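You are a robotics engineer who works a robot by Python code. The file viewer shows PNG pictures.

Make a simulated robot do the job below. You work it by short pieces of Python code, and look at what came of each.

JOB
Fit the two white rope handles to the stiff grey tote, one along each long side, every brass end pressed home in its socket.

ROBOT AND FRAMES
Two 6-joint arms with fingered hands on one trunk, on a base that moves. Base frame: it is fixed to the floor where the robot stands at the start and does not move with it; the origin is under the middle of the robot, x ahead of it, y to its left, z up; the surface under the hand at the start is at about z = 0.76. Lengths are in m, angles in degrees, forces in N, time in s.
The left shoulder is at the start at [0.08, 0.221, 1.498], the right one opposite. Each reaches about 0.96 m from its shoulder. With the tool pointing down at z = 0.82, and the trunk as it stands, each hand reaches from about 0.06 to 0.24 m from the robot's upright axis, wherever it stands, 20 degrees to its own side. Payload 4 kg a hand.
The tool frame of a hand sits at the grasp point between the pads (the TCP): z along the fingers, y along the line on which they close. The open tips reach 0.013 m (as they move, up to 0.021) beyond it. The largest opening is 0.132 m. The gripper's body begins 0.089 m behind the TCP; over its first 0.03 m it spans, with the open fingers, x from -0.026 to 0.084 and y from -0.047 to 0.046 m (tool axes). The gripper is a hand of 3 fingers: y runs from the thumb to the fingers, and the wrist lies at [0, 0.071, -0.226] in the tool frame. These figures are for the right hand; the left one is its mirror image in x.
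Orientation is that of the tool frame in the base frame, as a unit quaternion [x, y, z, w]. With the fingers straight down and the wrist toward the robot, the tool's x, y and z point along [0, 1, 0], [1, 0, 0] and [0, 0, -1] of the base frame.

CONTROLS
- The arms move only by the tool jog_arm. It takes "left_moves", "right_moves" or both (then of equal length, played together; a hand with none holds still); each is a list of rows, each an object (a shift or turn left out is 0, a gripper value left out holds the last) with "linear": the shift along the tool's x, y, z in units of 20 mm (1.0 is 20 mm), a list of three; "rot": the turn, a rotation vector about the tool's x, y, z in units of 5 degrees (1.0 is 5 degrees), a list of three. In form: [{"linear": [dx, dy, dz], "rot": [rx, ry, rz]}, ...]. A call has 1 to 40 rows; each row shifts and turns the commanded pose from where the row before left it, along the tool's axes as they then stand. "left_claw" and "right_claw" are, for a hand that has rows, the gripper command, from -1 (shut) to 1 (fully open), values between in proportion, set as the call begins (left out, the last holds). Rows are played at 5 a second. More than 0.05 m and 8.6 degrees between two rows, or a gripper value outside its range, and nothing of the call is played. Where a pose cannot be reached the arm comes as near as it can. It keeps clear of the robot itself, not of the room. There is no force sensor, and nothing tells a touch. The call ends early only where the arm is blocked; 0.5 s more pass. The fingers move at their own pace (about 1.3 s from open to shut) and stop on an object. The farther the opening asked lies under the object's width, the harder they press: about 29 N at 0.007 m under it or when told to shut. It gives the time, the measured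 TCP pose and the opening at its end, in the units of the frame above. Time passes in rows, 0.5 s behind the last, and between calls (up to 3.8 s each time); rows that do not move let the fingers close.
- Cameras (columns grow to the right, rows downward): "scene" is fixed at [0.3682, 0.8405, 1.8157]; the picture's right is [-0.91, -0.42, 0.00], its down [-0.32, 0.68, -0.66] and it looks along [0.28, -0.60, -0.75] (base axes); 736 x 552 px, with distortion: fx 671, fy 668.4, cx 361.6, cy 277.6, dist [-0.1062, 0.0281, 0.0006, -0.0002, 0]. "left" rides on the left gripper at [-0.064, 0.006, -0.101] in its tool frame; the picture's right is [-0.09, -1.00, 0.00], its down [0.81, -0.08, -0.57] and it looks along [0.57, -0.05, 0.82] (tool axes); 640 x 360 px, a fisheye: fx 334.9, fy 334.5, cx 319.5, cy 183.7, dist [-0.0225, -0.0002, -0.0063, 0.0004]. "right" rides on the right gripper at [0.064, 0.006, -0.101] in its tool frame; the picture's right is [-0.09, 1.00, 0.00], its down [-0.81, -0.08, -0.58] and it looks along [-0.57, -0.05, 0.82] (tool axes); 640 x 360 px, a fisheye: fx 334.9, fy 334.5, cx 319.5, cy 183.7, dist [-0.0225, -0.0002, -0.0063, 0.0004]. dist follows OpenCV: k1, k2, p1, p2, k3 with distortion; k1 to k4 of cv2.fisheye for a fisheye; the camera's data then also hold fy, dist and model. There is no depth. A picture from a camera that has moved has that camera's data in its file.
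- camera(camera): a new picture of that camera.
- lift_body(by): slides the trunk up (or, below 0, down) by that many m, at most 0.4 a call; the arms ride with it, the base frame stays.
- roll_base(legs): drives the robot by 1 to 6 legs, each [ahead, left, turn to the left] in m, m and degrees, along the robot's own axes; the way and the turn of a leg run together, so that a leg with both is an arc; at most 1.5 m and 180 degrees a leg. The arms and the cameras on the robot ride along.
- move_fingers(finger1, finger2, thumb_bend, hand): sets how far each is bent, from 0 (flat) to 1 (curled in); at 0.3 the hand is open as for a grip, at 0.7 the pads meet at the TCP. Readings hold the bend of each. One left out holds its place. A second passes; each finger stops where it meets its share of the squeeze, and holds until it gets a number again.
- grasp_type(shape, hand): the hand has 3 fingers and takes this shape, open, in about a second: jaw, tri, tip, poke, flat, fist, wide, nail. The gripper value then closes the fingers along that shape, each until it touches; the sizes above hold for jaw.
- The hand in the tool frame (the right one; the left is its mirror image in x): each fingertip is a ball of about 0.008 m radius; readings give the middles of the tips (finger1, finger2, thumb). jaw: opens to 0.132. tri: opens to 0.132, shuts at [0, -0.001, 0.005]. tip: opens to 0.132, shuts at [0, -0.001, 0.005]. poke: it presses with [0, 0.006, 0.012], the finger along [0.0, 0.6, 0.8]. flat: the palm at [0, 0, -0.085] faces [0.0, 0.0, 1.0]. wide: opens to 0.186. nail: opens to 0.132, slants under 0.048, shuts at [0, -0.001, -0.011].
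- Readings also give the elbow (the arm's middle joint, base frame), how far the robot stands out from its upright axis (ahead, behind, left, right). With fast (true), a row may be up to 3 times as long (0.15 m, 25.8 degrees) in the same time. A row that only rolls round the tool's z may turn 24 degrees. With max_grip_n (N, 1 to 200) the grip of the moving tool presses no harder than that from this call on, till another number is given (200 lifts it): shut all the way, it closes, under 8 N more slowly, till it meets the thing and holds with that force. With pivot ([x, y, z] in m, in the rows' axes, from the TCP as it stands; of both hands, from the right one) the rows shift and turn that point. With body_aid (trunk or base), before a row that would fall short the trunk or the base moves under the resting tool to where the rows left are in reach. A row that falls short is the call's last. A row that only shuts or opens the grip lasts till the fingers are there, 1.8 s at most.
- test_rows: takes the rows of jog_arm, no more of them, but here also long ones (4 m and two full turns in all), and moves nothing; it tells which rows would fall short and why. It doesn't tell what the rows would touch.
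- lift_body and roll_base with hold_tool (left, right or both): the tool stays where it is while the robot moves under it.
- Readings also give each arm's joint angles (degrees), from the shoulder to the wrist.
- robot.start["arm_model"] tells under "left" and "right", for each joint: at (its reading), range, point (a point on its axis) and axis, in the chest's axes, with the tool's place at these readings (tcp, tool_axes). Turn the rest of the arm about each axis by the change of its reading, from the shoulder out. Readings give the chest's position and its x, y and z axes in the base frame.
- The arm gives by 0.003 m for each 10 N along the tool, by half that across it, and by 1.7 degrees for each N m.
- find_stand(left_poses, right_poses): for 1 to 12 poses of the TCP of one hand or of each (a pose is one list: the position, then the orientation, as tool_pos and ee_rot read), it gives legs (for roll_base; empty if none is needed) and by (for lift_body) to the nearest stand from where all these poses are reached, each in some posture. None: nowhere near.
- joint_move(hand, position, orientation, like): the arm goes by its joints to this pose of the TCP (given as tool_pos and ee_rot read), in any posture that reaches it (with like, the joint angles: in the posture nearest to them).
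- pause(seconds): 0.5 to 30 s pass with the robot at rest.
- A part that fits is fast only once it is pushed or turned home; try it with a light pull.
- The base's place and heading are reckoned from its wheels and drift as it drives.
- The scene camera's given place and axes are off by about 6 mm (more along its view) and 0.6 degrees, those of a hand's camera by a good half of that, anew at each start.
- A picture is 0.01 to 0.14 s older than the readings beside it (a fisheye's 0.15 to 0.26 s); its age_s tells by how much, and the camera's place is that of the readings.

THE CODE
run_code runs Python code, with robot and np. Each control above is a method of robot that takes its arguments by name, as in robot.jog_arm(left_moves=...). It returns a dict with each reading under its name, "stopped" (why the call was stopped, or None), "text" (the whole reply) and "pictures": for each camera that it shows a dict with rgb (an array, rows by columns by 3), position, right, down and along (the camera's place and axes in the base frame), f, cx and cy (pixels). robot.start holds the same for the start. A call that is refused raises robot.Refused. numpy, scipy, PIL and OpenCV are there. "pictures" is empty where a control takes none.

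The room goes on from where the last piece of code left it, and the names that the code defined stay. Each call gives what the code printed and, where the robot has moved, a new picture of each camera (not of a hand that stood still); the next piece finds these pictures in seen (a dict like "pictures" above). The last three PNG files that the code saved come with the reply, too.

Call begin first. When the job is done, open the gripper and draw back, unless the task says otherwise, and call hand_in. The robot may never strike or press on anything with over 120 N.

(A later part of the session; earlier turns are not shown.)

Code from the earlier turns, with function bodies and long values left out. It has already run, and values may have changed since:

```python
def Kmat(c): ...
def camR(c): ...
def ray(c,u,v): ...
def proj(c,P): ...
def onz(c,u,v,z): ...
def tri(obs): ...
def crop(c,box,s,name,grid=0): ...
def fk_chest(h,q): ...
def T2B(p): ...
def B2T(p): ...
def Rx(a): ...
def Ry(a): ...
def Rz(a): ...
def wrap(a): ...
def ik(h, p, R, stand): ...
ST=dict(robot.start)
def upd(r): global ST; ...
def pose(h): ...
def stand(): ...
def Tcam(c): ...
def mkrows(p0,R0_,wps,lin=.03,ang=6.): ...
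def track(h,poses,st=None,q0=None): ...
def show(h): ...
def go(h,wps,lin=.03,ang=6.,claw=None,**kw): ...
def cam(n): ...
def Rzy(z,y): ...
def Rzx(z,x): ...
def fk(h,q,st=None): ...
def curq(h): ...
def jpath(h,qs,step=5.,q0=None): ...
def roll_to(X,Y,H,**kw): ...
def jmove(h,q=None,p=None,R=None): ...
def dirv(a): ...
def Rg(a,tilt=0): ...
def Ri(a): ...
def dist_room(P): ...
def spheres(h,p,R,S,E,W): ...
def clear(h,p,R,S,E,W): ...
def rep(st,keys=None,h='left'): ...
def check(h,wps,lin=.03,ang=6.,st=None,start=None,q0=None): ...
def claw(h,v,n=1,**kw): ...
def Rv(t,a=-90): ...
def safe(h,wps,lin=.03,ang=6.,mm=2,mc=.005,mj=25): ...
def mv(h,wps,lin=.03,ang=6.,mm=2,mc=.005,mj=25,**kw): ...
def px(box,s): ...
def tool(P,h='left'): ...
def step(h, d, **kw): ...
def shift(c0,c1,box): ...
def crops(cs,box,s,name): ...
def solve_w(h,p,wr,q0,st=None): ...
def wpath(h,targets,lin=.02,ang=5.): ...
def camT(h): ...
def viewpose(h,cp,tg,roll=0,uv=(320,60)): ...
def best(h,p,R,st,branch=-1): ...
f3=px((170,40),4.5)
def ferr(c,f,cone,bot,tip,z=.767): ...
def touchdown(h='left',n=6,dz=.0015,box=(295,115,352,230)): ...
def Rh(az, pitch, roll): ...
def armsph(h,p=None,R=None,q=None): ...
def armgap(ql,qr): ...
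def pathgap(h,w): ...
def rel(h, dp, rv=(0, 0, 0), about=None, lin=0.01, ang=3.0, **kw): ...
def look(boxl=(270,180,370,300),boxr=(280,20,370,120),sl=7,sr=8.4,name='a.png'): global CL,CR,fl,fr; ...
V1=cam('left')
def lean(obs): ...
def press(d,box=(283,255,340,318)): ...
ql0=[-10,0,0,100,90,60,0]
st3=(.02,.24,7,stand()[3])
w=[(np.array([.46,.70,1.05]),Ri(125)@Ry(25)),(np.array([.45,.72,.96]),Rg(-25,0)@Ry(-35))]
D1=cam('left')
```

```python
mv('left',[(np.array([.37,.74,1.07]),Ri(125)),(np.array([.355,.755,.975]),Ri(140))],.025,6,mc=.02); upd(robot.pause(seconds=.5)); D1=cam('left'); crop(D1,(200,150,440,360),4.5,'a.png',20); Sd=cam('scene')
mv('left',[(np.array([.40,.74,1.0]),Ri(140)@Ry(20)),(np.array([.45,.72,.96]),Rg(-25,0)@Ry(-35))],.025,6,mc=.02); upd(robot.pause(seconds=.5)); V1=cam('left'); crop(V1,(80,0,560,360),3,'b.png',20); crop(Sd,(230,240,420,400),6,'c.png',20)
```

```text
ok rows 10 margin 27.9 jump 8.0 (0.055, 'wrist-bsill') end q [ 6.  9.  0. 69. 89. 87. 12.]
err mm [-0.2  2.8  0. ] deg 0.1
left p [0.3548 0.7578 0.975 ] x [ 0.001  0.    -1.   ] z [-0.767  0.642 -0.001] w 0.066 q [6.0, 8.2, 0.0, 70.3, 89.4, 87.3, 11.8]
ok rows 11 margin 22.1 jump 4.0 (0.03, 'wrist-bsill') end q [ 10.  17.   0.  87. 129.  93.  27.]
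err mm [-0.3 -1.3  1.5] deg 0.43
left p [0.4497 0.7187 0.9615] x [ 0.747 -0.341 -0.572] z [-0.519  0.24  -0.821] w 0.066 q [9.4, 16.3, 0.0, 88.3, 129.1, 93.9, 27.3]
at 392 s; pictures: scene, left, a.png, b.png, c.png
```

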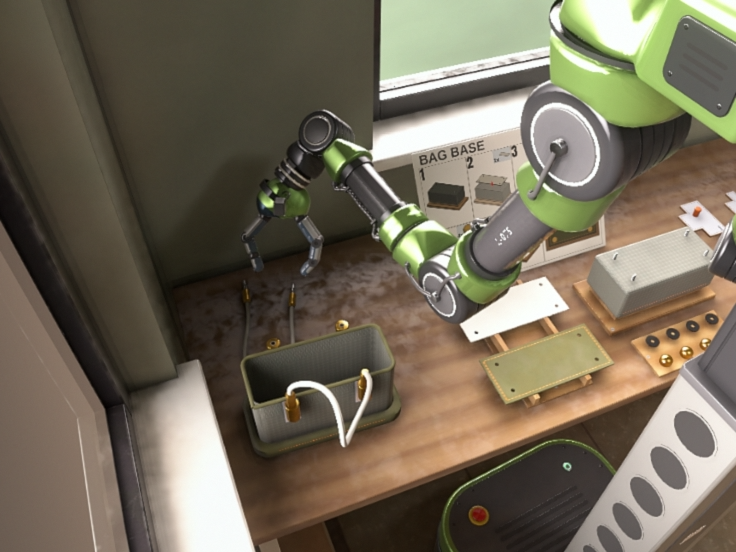

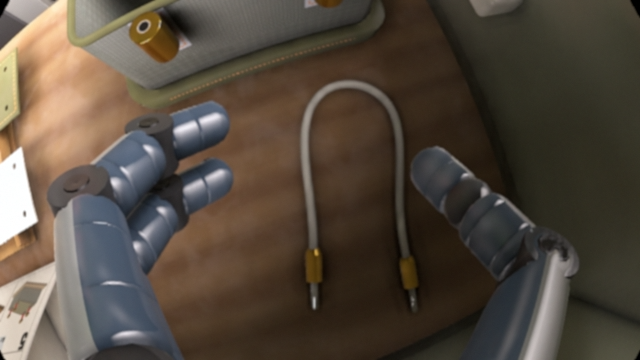

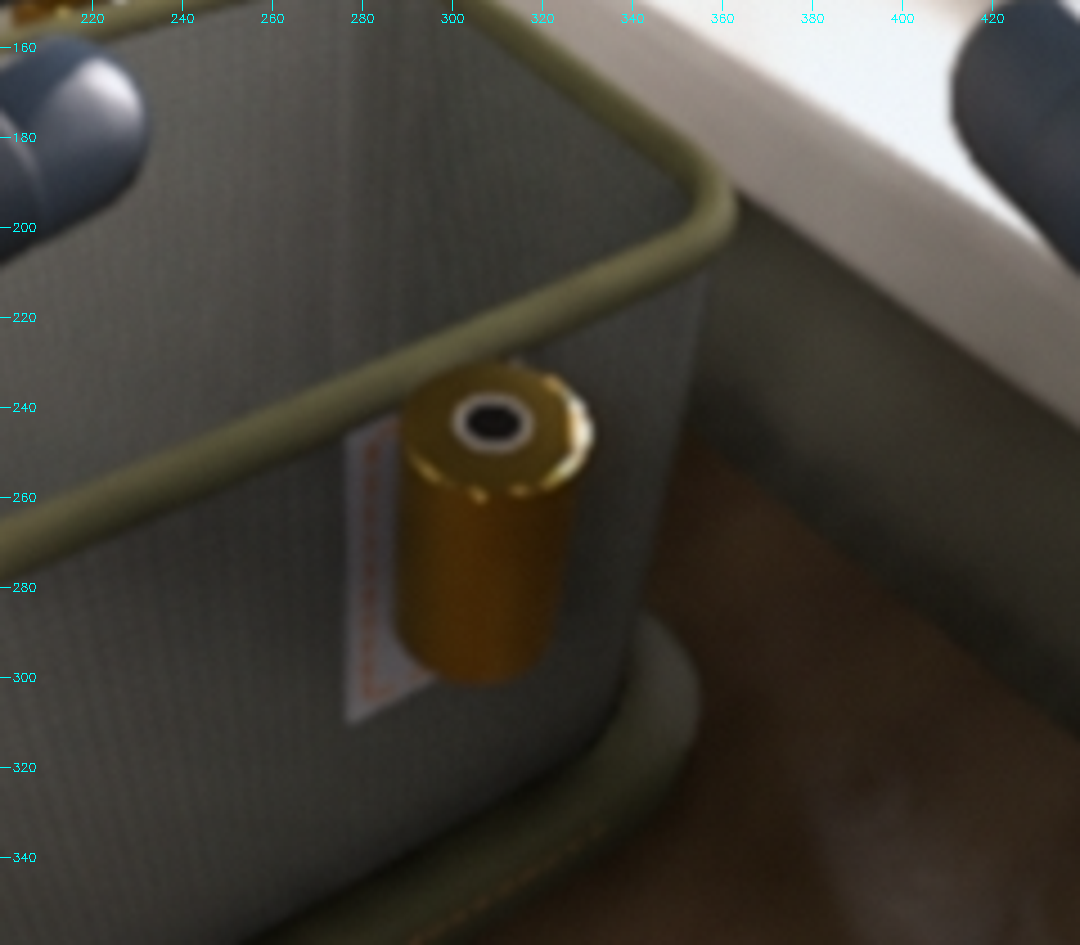

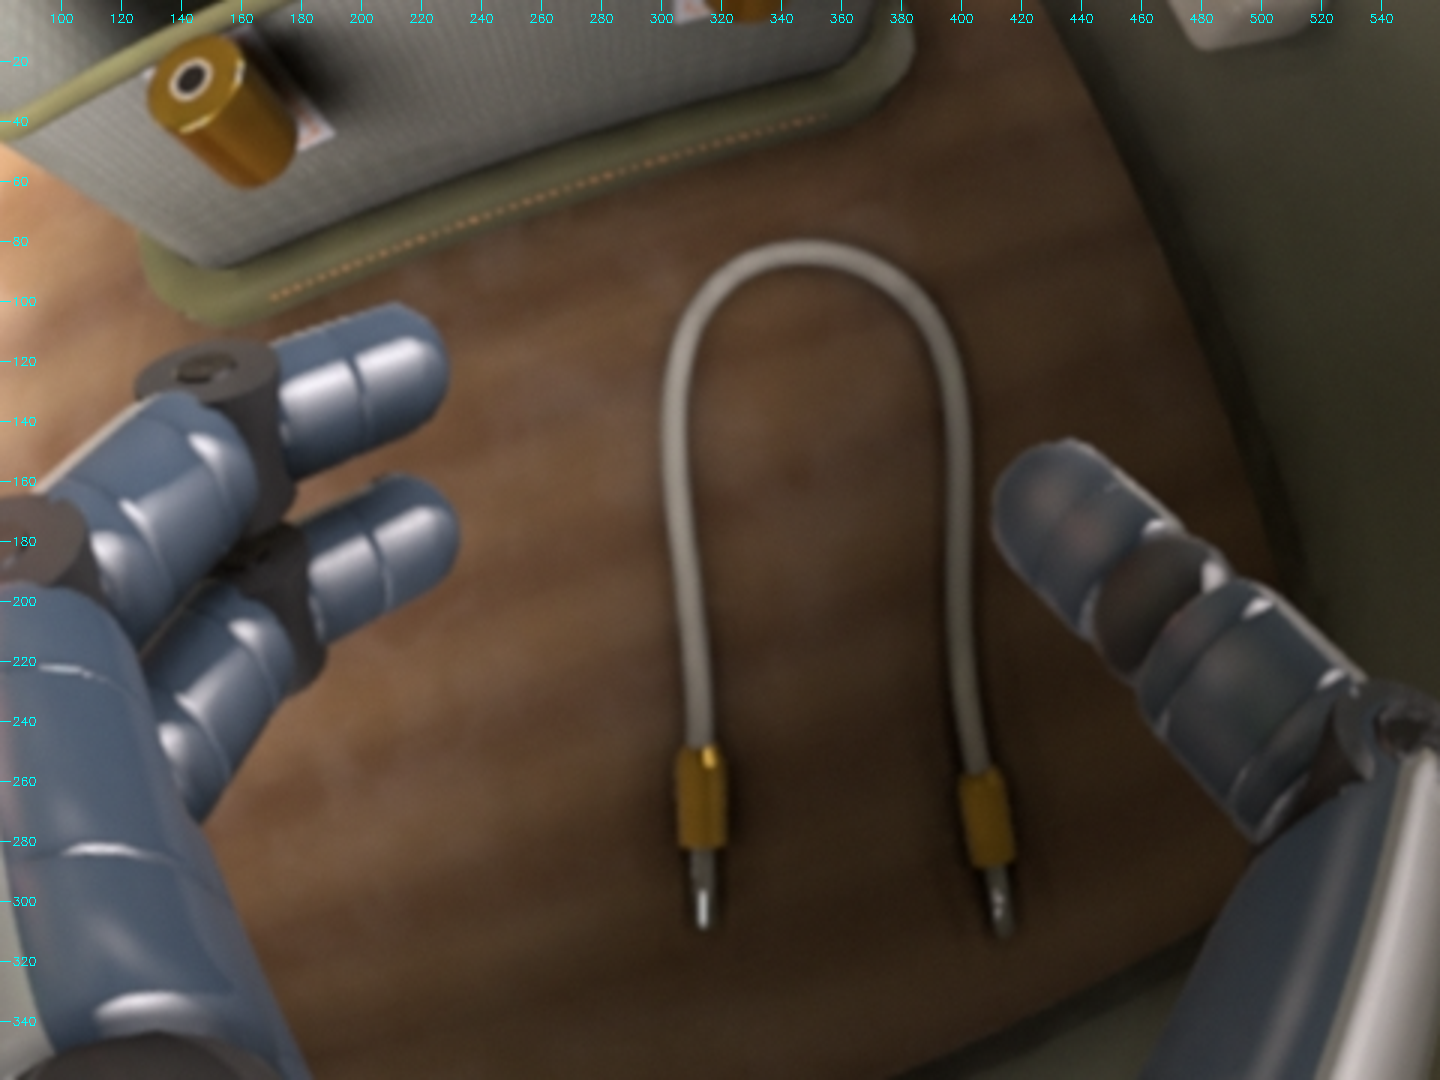

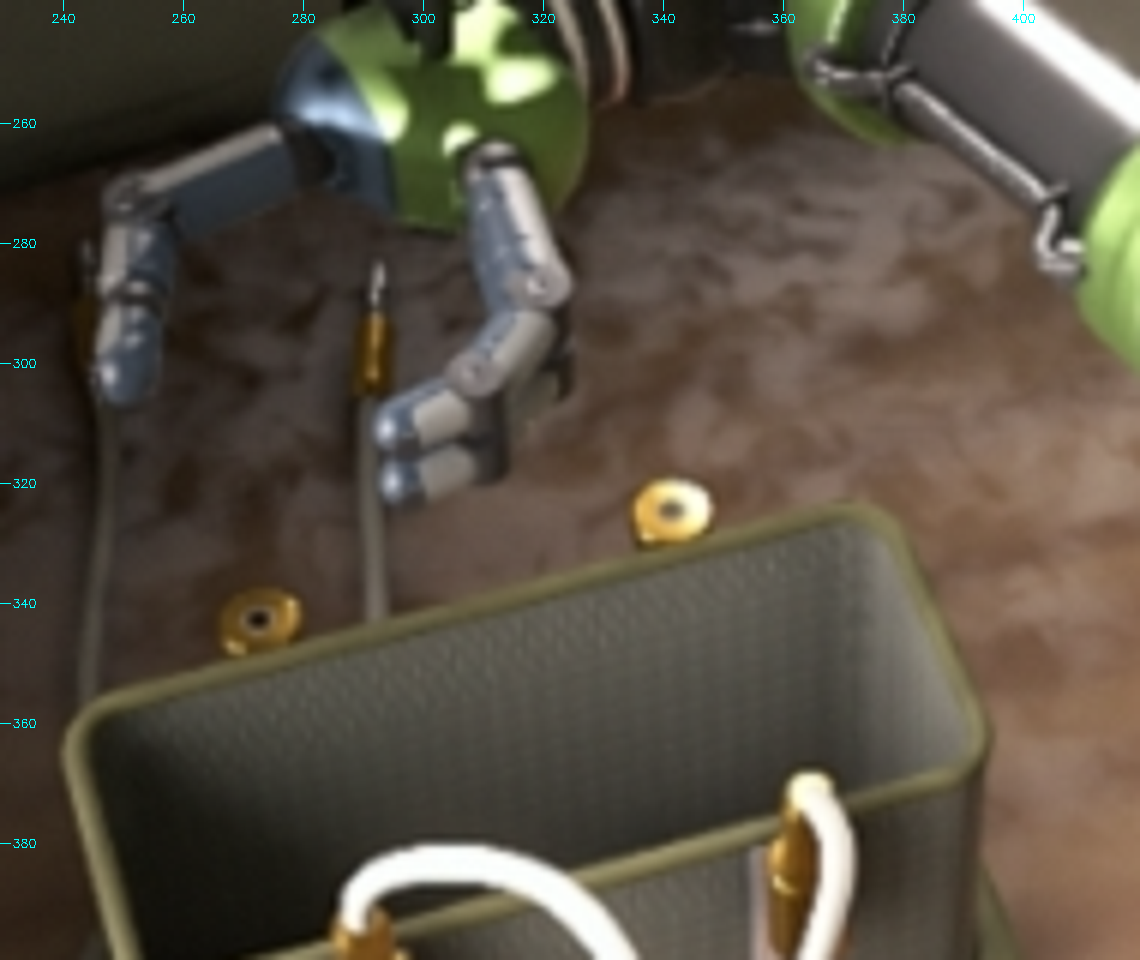

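```python
FL=onz(D1,*px((200,150),4.5)(493,423),.9137); f=px((80,0),3); FR=onz(V1,*f(191,80),.9137); print('FL',FL,'FR',FR)
fs=px((230,240),6); print('scene',onz(Sd,*fs(259,620),.9137),onz(Sd,*fs(672,510),.9137))
print('table back edge',onz(V1,*f(1000,1030),.76),onz(V1,*f(1200,935),.76),'left edge',onz(V1,*f(1140,200),.76))
C1,a1=ferr(V1,f,(983,785),(995,863),(1003,932),.770)
C,aB=ferr(V1,f,(701,762),(703,847),(704,925),.770)
RgB=Rg(aB,-4); pg=C-RgB@np.array([0,-.001,-.011]); print(pg)
claw('left',-.55)
mv('left',[(np.array([pg[0]-.02,pg[1],.88]),RgB@Ry(-10)),(np.array([pg[0],pg[1],.82]),RgB),(np.array([pg[0],pg[1],.795]),RgB)],.02,5,mc=.015); upd(robot.pause(seconds=.5)); V2=cam('left'); crop(V2,(170,40,470,280),4.5,'a.png',20)
```

```text
FL [0.3376 0.7711 0.9137] FR [0.332  0.6532 0.9137]
scene [0.3271 0.7694 0.9137] [0.3232 0.6504 0.9137]
table back edge [0.6588 0.7614 0.76  ] [0.6604 0.8476 0.76  ] left edge [0.3912 0.916  0.76  ]
cone,bot,tip [array([0.5605, 0.7801, 0.77  ]), array([0.5885, 0.7759, 0.77  ]), array([0.6145, 0.7713, 0.77  ])] len 0.028345205117628888 0.026412916928304685 az -9.236802602468305
cone,bot,tip [array([0.5182, 0.6971, 0.77  ]), array([0.5449, 0.6878, 0.77  ]), array([0.5706, 0.6785, 0.77  ])] len 0.028226416032273417 0.027315763614055404 az -19.5912831672838
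[0.531  0.6908 0.7591]
-0.55 w 0.0266 [[-0.0114, 0.0198, -0.0119], [0.0125, 0.0199, -0.0124], [-0.0002, -0.0186, -0.0134]] [0.69, 0.69, 0.48]
ok rows 12 margin 13.1 jump 3.9 (0.055, 'wrist-wall') end q [ 15.  16.   0.  68. 150.  62.  58.]
err mm [-0.5  0.2 -0.9] deg 0.31
left p [0.5305 0.691  0.7941] x [ 0.942 -0.337 -0.002] z [-0.024 -0.06  -0.998] w 0.0291 q [14.9, 15.0, 0.0, 69.8, 150.0, 62.4, 57.5]
at 396 s; pictures: scene, left, a.png
```

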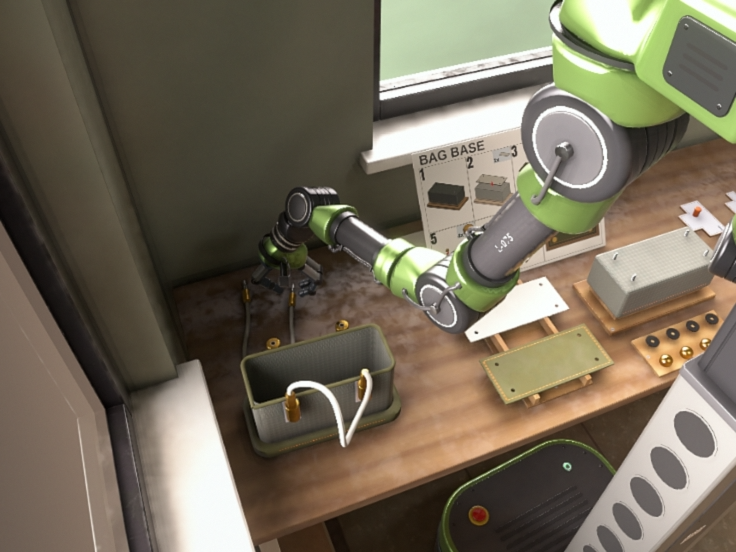

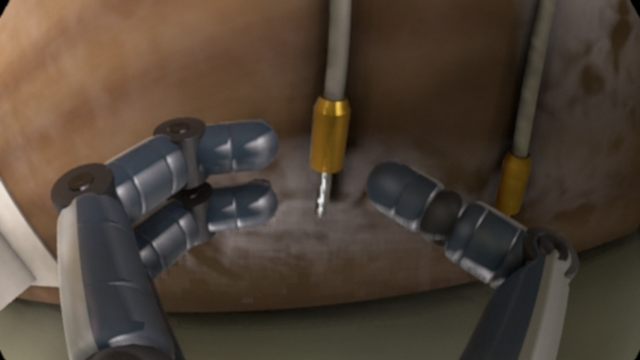

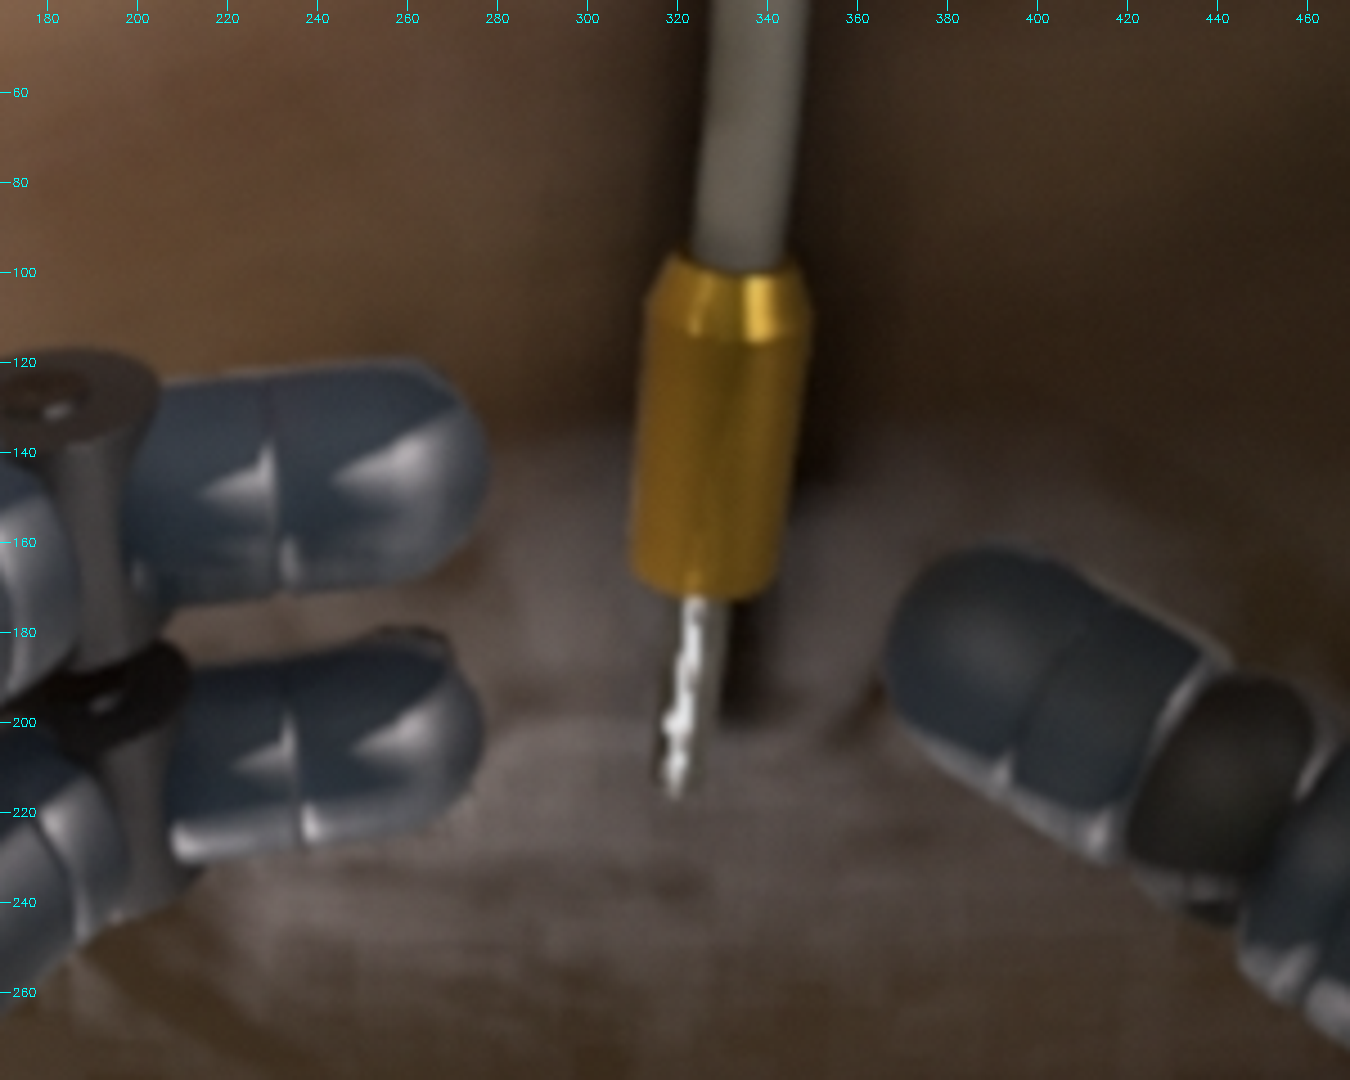

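```python
C,aB=ferr(V2,f3,(729,308),(702,568),(674,790),z=.770)
RgB=Rg(aB,-4); pg=C-RgB@np.array([-.0045,-.001,-.011]); print(pg)
mv('left',[(np.array([pg[0],pg[1],.78]),RgB),(np.array([pg[0],pg[1],.7635]),RgB)],lin=.008); upd(robot.pause(seconds=.5)); V3=cam('left'); crop(V3,(170,60,470,300),4.5,'a.png',20)
```

```text
cone,bot,tip [array([0.5174, 0.6977, 0.77  ]), array([0.5435, 0.6888, 0.77  ]), array([0.5706, 0.679 , 0.77  ])] len 0.027614238617874844 0.028782302232250274 az -19.34162832794962
[0.5341 0.6901 0.7591]
ok rows 5 margin 14.9 jump 3.7 (0.055, 'elbow-handle') end q [ 15.  18.   0.  60. 148.  57.  62.]
err mm [ 0.7 -0.4 -0.6] deg 0.63
left p [0.5347 0.6897 0.7629] x [ 0.941 -0.338 -0.003] z [-0.029 -0.072 -0.997] w 0.0291 q [14.8, 17.3, 0.0, 61.3, 148.7, 57.5, 60.8]
at 398 s; pictures: scene, left, a.png
```

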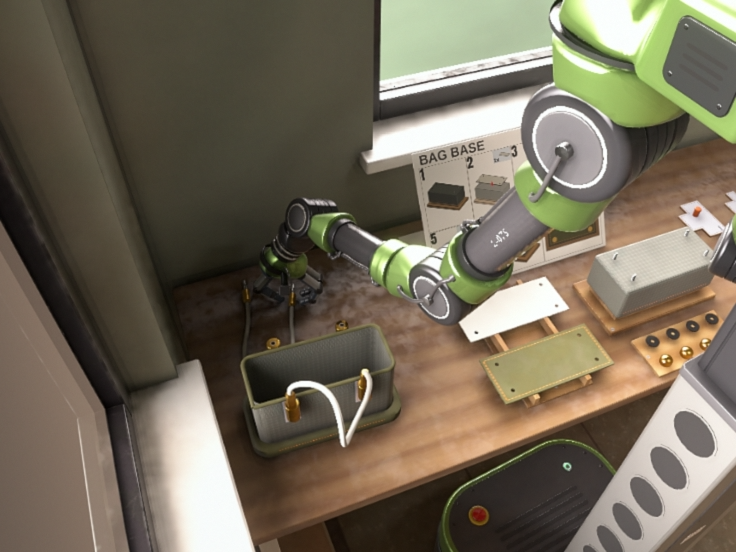

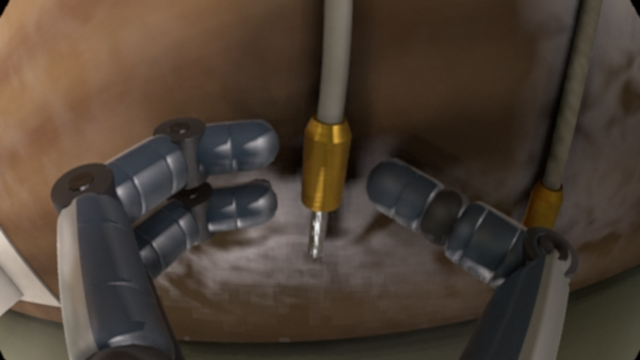

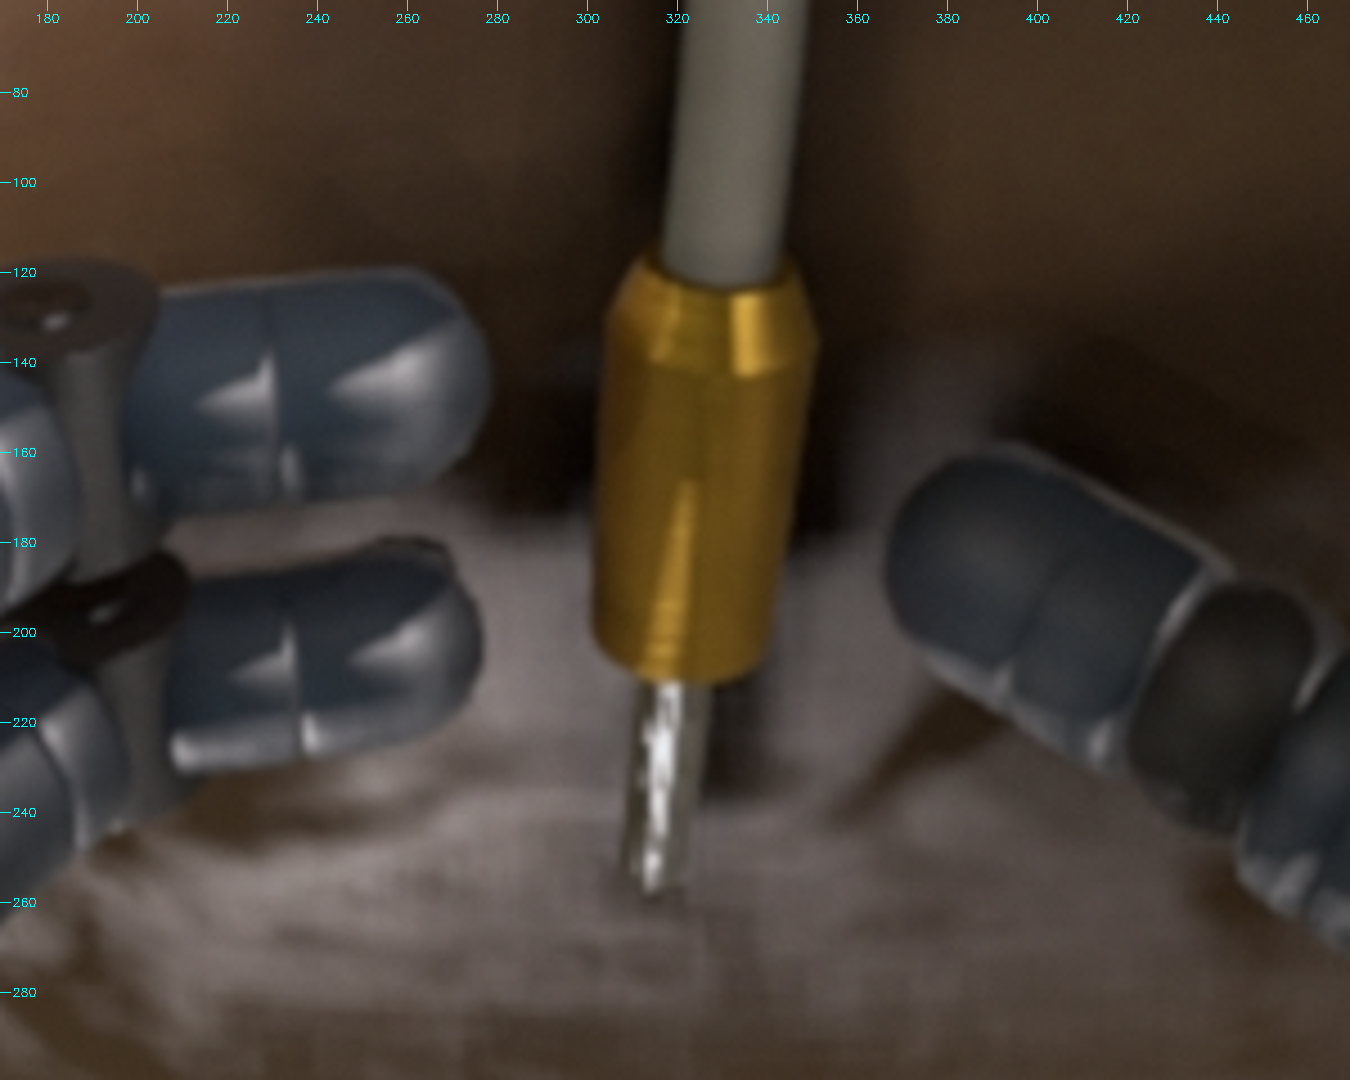

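```python
step('left',RgB@np.array([-.0008,-.0012,0])*[1,1,0]); V4=touchdown(); V4=touchdown(n=1); crop(V4,(170,60,470,300),4.5,'a.png',20)
```

```text
moved [-0.7  1.1 -0.3] now [0.5334 0.692  0.764 ] rot [0. 0. 0.] w 0.0291 [[-0.0117, 0.0222, -0.0109], [0.012, 0.0214, -0.0109], [0.0004, -0.0231, -0.0118]]
moved [-0.4  0.9 -1.7] now [0.533  0.693  0.7623] rot [0. 0. 0.] w 0.0291 [[-0.0117, 0.0222, -0.0109], [0.012, 0.0214, -0.0109], [0.0004, -0.0231, -0.0118]]
   shift [-1.53  2.74  0.96]
moved [ 0.8 -2.1 -0.8] now [0.534  0.6909 0.7615] rot [-0.   0.  -0.1] w 0.0291 [[-0.0117, 0.0222, -0.0109], [0.012, 0.0214, -0.0109], [0.0004, -0.0231, -0.0118]]
   shift [2.05 0.68 0.94]
moved [-1.   1.7 -1.3] now [0.5331 0.6924 0.7601] rot [0. 0. 0.] w 0.03 [[-0.0117, 0.0222, -0.0109], [0.012, 0.0214, -0.0109], [-0.0001, -0.0229, -0.0119]]
   shift [-1.33  0.78  0.96]
moved [ 0.8 -1.2 -0.4] now [0.5339 0.6912 0.7596] rot [ 0.25 -0.03  0.06] w 0.0295 [[-0.0117, 0.0222, -0.0109], [0.012, 0.0214, -0.0109], [-0.0001, -0.0229, -0.0119]]
   shift [-1.84 -0.01  0.9 ]
moved [ 0.   0.  -0.1] now [0.5339 0.6908 0.76  ] rot [-0.06 -0.1   0.15] w 0.0293 [[-0.0117, 0.0222, -0.0109], [0.012, 0.0214, -0.0109], [-0.0004, -0.0246, -0.0117]]
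   shift [0.46 0.97 0.97]
at 405 s; pictures: scene, left, a.png
```

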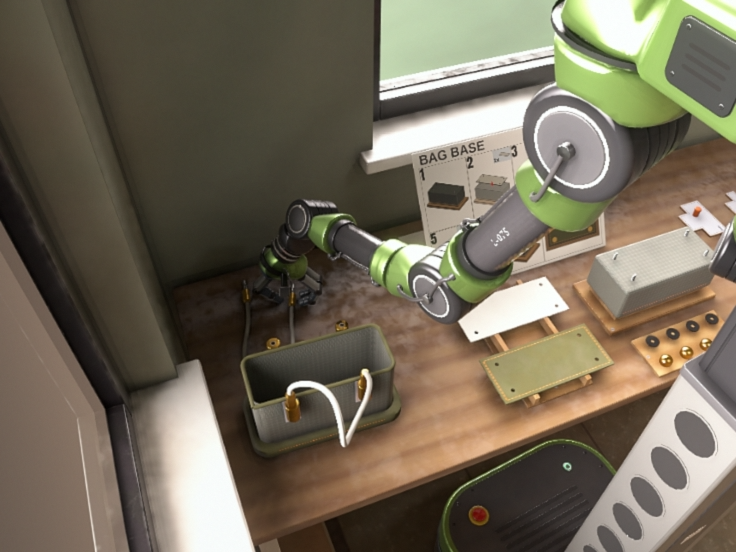

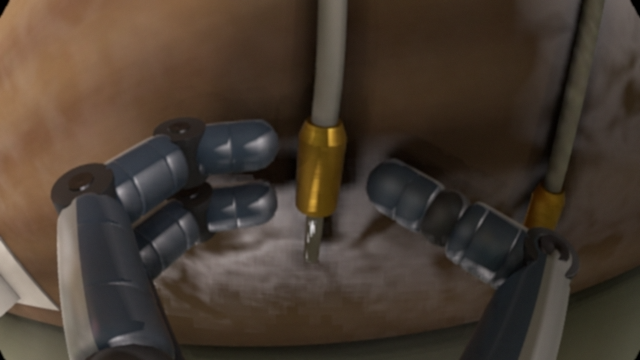

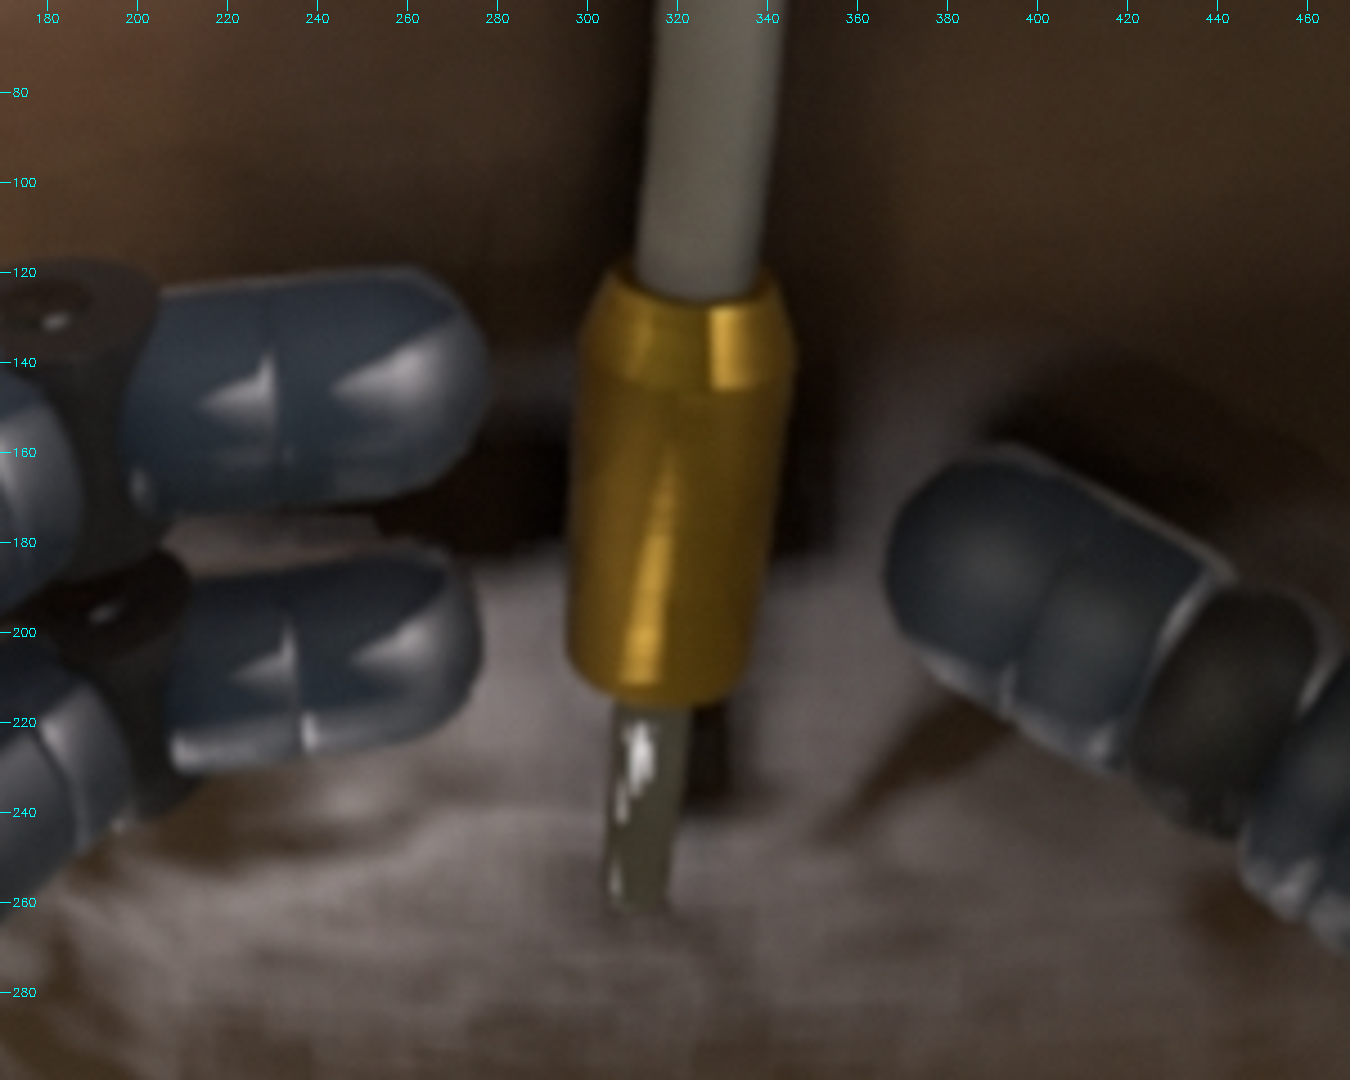

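```python
claw('left',-1,max_grip_n=5); upd(robot.pause(seconds=.5)); Va=cam('left'); show('left')
step('left',[0,0,-.001]); upd(robot.pause(seconds=.5)); Vb=cam('left')
step('left',[0,0,.018],lin=.008); claw('left',-1,max_grip_n=7); upd(robot.pause(seconds=.5)); Vc=cam('left'); print(ST['left_grip_width'],ST['left_fingertips'])
crops([Va,Vb,Vc],(260,90,390,290),4,'a.png')
w=wpath('left',[([.52,.70,.84],[140,62,75]),([.47,.72,.92],[115,68,90]),([.41,.74,.975],[95,78,75])],lin=.015)+[(np.array([.37,.745,.98]),Ri(140))]
for p,R in w[::3]+[w[-1]]: print(p,'exit',np.round(-R[:,0],2),'z',np.round(R[:,2],2))
safe('left',w,.02,5)
```

```text
-1 w 0.0125 [[-0.0123, 0.0142, -0.0112], [0.0126, 0.0134, -0.0114], [0.0002, -0.0135, -0.0129]] [0.72, 0.72, 0.53]
left p [0.5345 0.6928 0.7585] x [ 0.941 -0.338 -0.   ] z [-0.024 -0.067 -0.997] w 0.0124 q [15.0, 17.9, 0.0, 59.3, 148.0, 56.0, 61.8]
moved [ 0.1  0.1 -0.2] now [0.5346 0.6929 0.7583] rot [0. 0. 0.] w 0.0125 [[-0.0123, 0.0142, -0.0112], [0.0126, 0.0134, -0.0114], [0.0002, -0.0135, -0.0129]]
moved [ 0.2 -0.9 14.2] now [0.5348 0.6919 0.7724] rot [-0.16 -0.04 -0.  ] w 0.0119 [[-0.0123, 0.0142, -0.0112], [0.0126, 0.0134, -0.0114], [0.0002, -0.0135, -0.0129]]
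-1 w 0.0118 [[-0.0123, 0.0142, -0.0112], [0.0126, 0.0134, -0.0114], [0.0002, -0.0135, -0.0129]] [0.72, 0.72, 0.53]
0.0115 [[-0.0123, 0.0142, -0.0112], [0.0126, 0.0134, -0.0114], [0.0002, -0.0135, -0.0129]]
[0.5319 0.6935 0.7859] exit [-0.95  0.3  -0.04] z [ 0.04 -0.03 -1.  ]
[0.523  0.6984 0.8265] exit [-0.97  0.19 -0.17] z [ 0.18  0.06 -0.98]
[0.5057 0.7057 0.8629] exit [-0.97  0.14 -0.22] z [ 0.25  0.2  -0.95]
[0.4843 0.7143 0.8971] exit [-0.96  0.11 -0.25] z [ 0.27  0.36 -0.89]
[0.46   0.7233 0.9292] exit [-0.97  0.1  -0.21] z [ 0.24  0.51 -0.83]
[0.43   0.7333 0.9567] exit [-1.    0.09 -0.02] z [ 0.07  0.65 -0.76]
[0.37  0.745 0.98 ] exit [-0. -0.  1.] z [-0.77  0.64  0.  ]
[0.37  0.745 0.98 ] exit [-0. -0.  1.] z [-0.77  0.64  0.  ]
ok rows 35 margin 17.1 jump 5.4 (0.036, 'wrist-bsill') end q [ 4. 11.  0. 68. 90. 89. 12.]
at 409 s; pictures: scene, left, a.png
```

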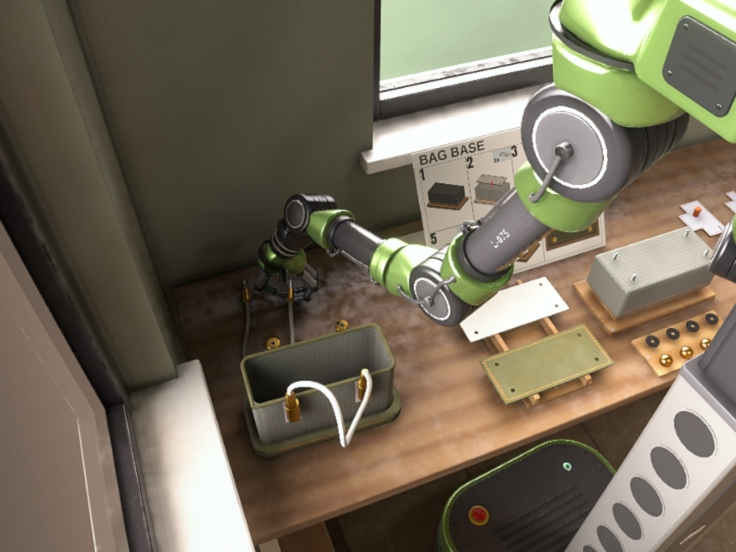

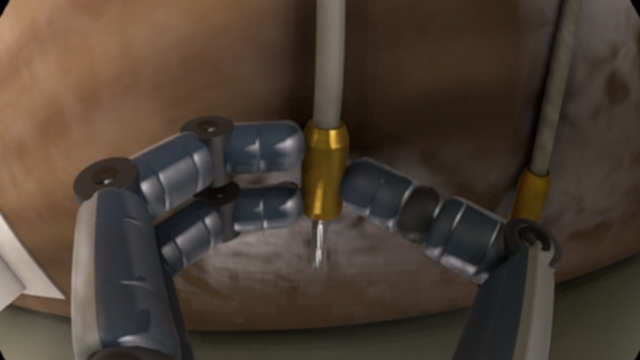

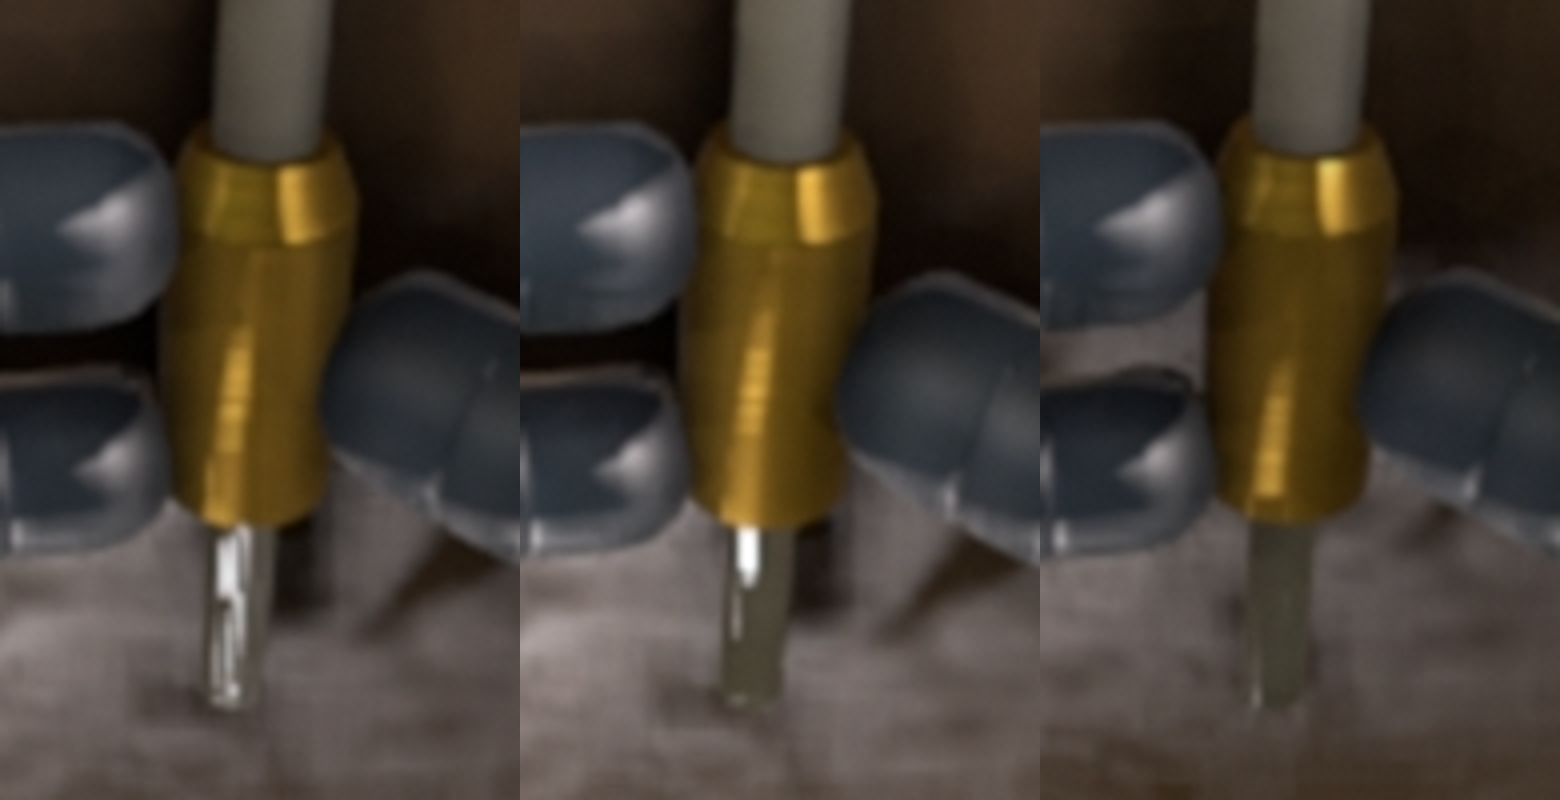

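```python
for w in ([(np.array([.52,.70,.83]),Rh(235,82,0)),(np.array([.46,.70,.89]),Rh(180,70,0)),(np.array([.40,.71,.95]),Rh(145,35,25)),(np.array([.375,.735,.975]),Rh(138,10,65)),(np.array([.365,.75,.975]),Ri(140))],
          [(np.array([.52,.70,.83]),Rh(235,82,0)),(np.array([.47,.70,.89]),Rh(170,72,0)),(np.array([.42,.71,.95]),Rh(130,35,30)),(np.array([.38,.735,.975]),Rh(130,10,70)),(np.array([.365,.75,.975]),Ri(140))]):
    rows,poses=mkrows(*pose('left'),w,.02,5); t=track('left',poses)
    for x,P in list(zip(t,poses))[::4]: print(np.round(P[0],2),np.round(-P[1][:,0],2),None if x is None else (np.round(x[0]),clear('left',*P,*x[2:5])))
    safe('left',w,.02,5)
```

```text
[0.53 0.69 0.79] [-0.92  0.4   0.  ] (array([ 16.,  17.,   0.,  66., 152.,  59.,  53.]), (0.053, 'elbow-handle'))
[0.51 0.7  0.83] [-0.77  0.64  0.01] (array([ 19.,  14.,   0.,  78., 166.,  64.,  27.]), (0.049, 'fore-handle'))
[0.49 0.7  0.85] [-0.53  0.85  0.02] (array([ 22.,  13.,   0.,  83., 177.,  69.,   4.]), (0.045, 'fore-handle'))
[0.47 0.7  0.87] [-0.24  0.97  0.02] (array([ 23.,  13.,   0.,  86.,   5., -77., 163.]), (0.043, 'fore-handle'))
[0.45 0.7  0.9 ] [0.03 1.   0.05] (array([ 22.,  13.,   0.,  90.,   6., -87., 149.]), (0.046, 'elbow-handle'))
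[0.43 0.71 0.92] [0.16 0.96 0.22] (array([ 16.,  13.,   0.,  92.,  -9., -95., 145.]), (0.058, 'elbow-handle'))
[0.4  0.71 0.95] [0.32 0.88 0.35] (array([  11.,   12.,    0.,   92.,  -24., -100.,  140.]), (0.07, 'elbow-handle'))
[0.39 0.72 0.96] [0.26 0.75 0.61] (array([  7.,   9.,   0.,  91., -40., -94., 148.]), (0.07, 'wrist-bsill'))
[0.38 0.73 0.97] [0.19 0.55 0.82] (array([  4.,   8.,   0.,  86., -58., -89., 160.]), (0.047, 'wrist-bsill'))
[0.37 0.74 0.97] [0.11 0.29 0.95] (array([  4.,   8.,   0.,  78., -74., -87., 174.]), (0.041, 'wrist-bsill'))
[0.37 0.75 0.97] [ 0. -0.  1.] (array([ 5., 10.,  0., 67., 90., 88., 12.]), (0.044, 'wrist-bsill'))
NOT OK rows 41 margin -15.2 jump 177.8 (0.04, 'wrist-bsill') end q [ 5. 10.  0. 67. 90. 88. 12.]
[0.53 0.69 0.79] [-0.92  0.4   0.  ] (array([ 16.,  17.,   0.,  66., 152.,  59.,  53.]), (0.053, 'elbow-handle'))
[0.52 0.7  0.83] [-0.77  0.64  0.01] (array([ 19.,  14.,   0.,  78., 166.,  64.,  27.]), (0.05, 'fore-handle'))
[0.5  0.7  0.85] [-0.53  0.85  0.02] (array([ 21.,  13.,   0.,  82., 177.,  67.,   4.]), (0.046, 'fore-handle'))
[0.49 0.7  0.87] [-0.23  0.97  0.02] (array([ 23.,  13.,   0.,  85.,   6., -73., 163.]), (0.044, 'fore-handle'))
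[0.47 0.7  0.89] [0.09 1.   0.01] (array([ 23.,  13.,   0.,  88.,  13., -83., 145.]), (0.042, 'fore-handle'))
[0.45 0.7  0.91] [0.26 0.95 0.16] (array([ 18.,  12.,   0.,  93.,   1., -89., 139.]), (0.056, 'elbow-handle'))
[0.43 0.71 0.94] [0.4  0.85 0.34] (array([ 11.,  10.,   0.,  95., -16., -93., 134.]), (0.072, 'elbow-handle'))
[0.41 0.71 0.95] [0.42 0.73 0.54] (array([  6.,   6.,   0.,  96., -33., -90., 138.]), (0.084, 'wrist-bsill'))
[0.4  0.72 0.96] [0.29 0.57 0.77] (array([  3.,   4.,   0.,  93., -51., -83., 152.]), (0.069, 'wrist-bsill'))
[0.38 0.74 0.97] [0.16 0.34 0.93] (array([  2.,   4.,   0.,  86., -69., -81., 168.]), (0.06, 'wrist-bsill'))
[0.37 0.74 0.97] [0.05 0.12 0.99] (array([ 4.,  8.,  0., 74., 96., 85.,  4.]), (0.048, 'wrist-bsill'))
NOT OK rows 43 margin -15.3 jump 177.6 (0.042, 'fore-handle') end q [ 5. 10.  0. 67. 90. 88. 12.]
at 409 s; pictures: none, as the robot has not moved
```

```python
w=wpath('left',[([.52,.70,.83],[152,64,30]),([.46,.70,.89],[150,80,-15]),([.41,.71,.95],[125,88,-35]),([.38,.735,.975],[100,86,-10])],lin=.015)+[(np.array([.365,.75,.975]),Ri(140))]
for p,R in w[::3]+[w[-1]]: print(p,'exit',np.round(-R[:,0],2),'z',np.round(R[:,2],2),'thumb',np.round(-R[:,1],2))
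safe('left',w,.02,6)
```

```text
[0.5327 0.693  0.7806] exit [-0.92  0.39  0.03] z [-0.06 -0.05 -1.  ] thumb [ 0.39  0.92 -0.07]
[0.5264 0.6965 0.8053] exit [-0.84  0.53  0.12] z [-0.14  0.01 -0.99] thumb [ 0.53  0.85 -0.07]
[0.52 0.7  0.83] exit [-0.72  0.66  0.22] z [-0.22  0.08 -0.97] thumb [ 0.66  0.75 -0.09]
[0.5  0.7  0.85] exit [-0.52  0.77  0.38] z [-0.37  0.2  -0.91] thumb [ 0.77  0.61 -0.19]
[0.48 0.7  0.87] exit [-0.27  0.83  0.49] z [-0.49  0.32 -0.81] thumb [ 0.83  0.45 -0.32]
[0.46 0.7  0.89] exit [0.01 0.84 0.54] z [-0.56  0.45 -0.7 ] thumb [ 0.83  0.29 -0.47]
[0.435 0.705 0.92 ] exit [0.29 0.69 0.66] z [-0.6   0.67 -0.44] thumb [ 0.75  0.27 -0.61]
[0.41 0.71 0.95] exit [0.55 0.51 0.66] z [-0.59  0.8  -0.12] thumb [ 0.59  0.32 -0.74]
[0.392 0.725 0.965] exit [0.41 0.36 0.84] z [-0.67  0.75  0.01] thumb [ 0.62  0.56 -0.55]
[0.365 0.75  0.975] exit [-0. -0.  1.] z [-0.77  0.64  0.  ] thumb [0.64 0.77 0.  ]
[0.365 0.75  0.975] exit [-0. -0.  1.] z [-0.77  0.64  0.  ] thumb [0.64 0.77 0.  ]
ok rows 40 margin 12.0 jump 5.7 (0.019, 'wrist-bsill') end q [ 5. 10.  0. 67. 90. 88. 12.]
at 409 s; pictures: none, as the robot has not moved
```

```python
w=wpath('left',[([.52,.70,.83],[152,64,30]),([.455,.71,.89],[150,80,-15]),([.40,.725,.95],[125,88,-35]),([.372,.745,.975],[100,86,-10])],lin=.015)+[(np.array([.36,.752,.975]),Ri(140))]
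mv('left',w[:15],.02,6,mc=.02); Vd=cam('left'); Sd=cam('scene'); mv('left',w[15:],.02,6,mc=.02); upd(robot.pause(seconds=.5)); W1=cam('left'); S1=cam('scene'); crop(W1,(200,100,440,360),4.5,'a.png',20); crops([Sd,S1],(215,240,345,370),6,'b.png'); print(ST['left_fingertips'])
```

```text
ok rows 15 margin 12.0 jump 5.0 (0.053, 'wrist-bsill') end q [  9.  15.   0.  79. 150.  78. -10.]
err mm [-1.7  1.2 -0.1] deg 0.21
left p [0.4605 0.7101 0.8832] x [ 0.103 -0.843 -0.528] z [-0.551  0.394 -0.736] w 0.0115 q [9.3, 13.8, 0.0, 80.5, 150.4, 78.9, -10.2]
ok rows 24 margin 14.0 jump 5.6 (0.024, 'wrist-bsill') end q [ 5. 10.  0. 68. 89. 88. 12.]
err mm [ 0.8 -0.  -0.1] deg 0.26
left p [0.3608 0.752  0.9749] x [ 0.001  0.001 -1.   ] z [-0.769  0.64  -0.   ] w 0.0 q [5.2, 9.2, 0.0, 69.0, 89.5, 88.3, 12.0]
[[-0.0121, 0.0035, -0.0118], [0.0124, 0.0039, -0.0115], [0.0001, -0.0052, -0.0129]]
at 421 s; pictures: scene, left, a.png, b.png
```

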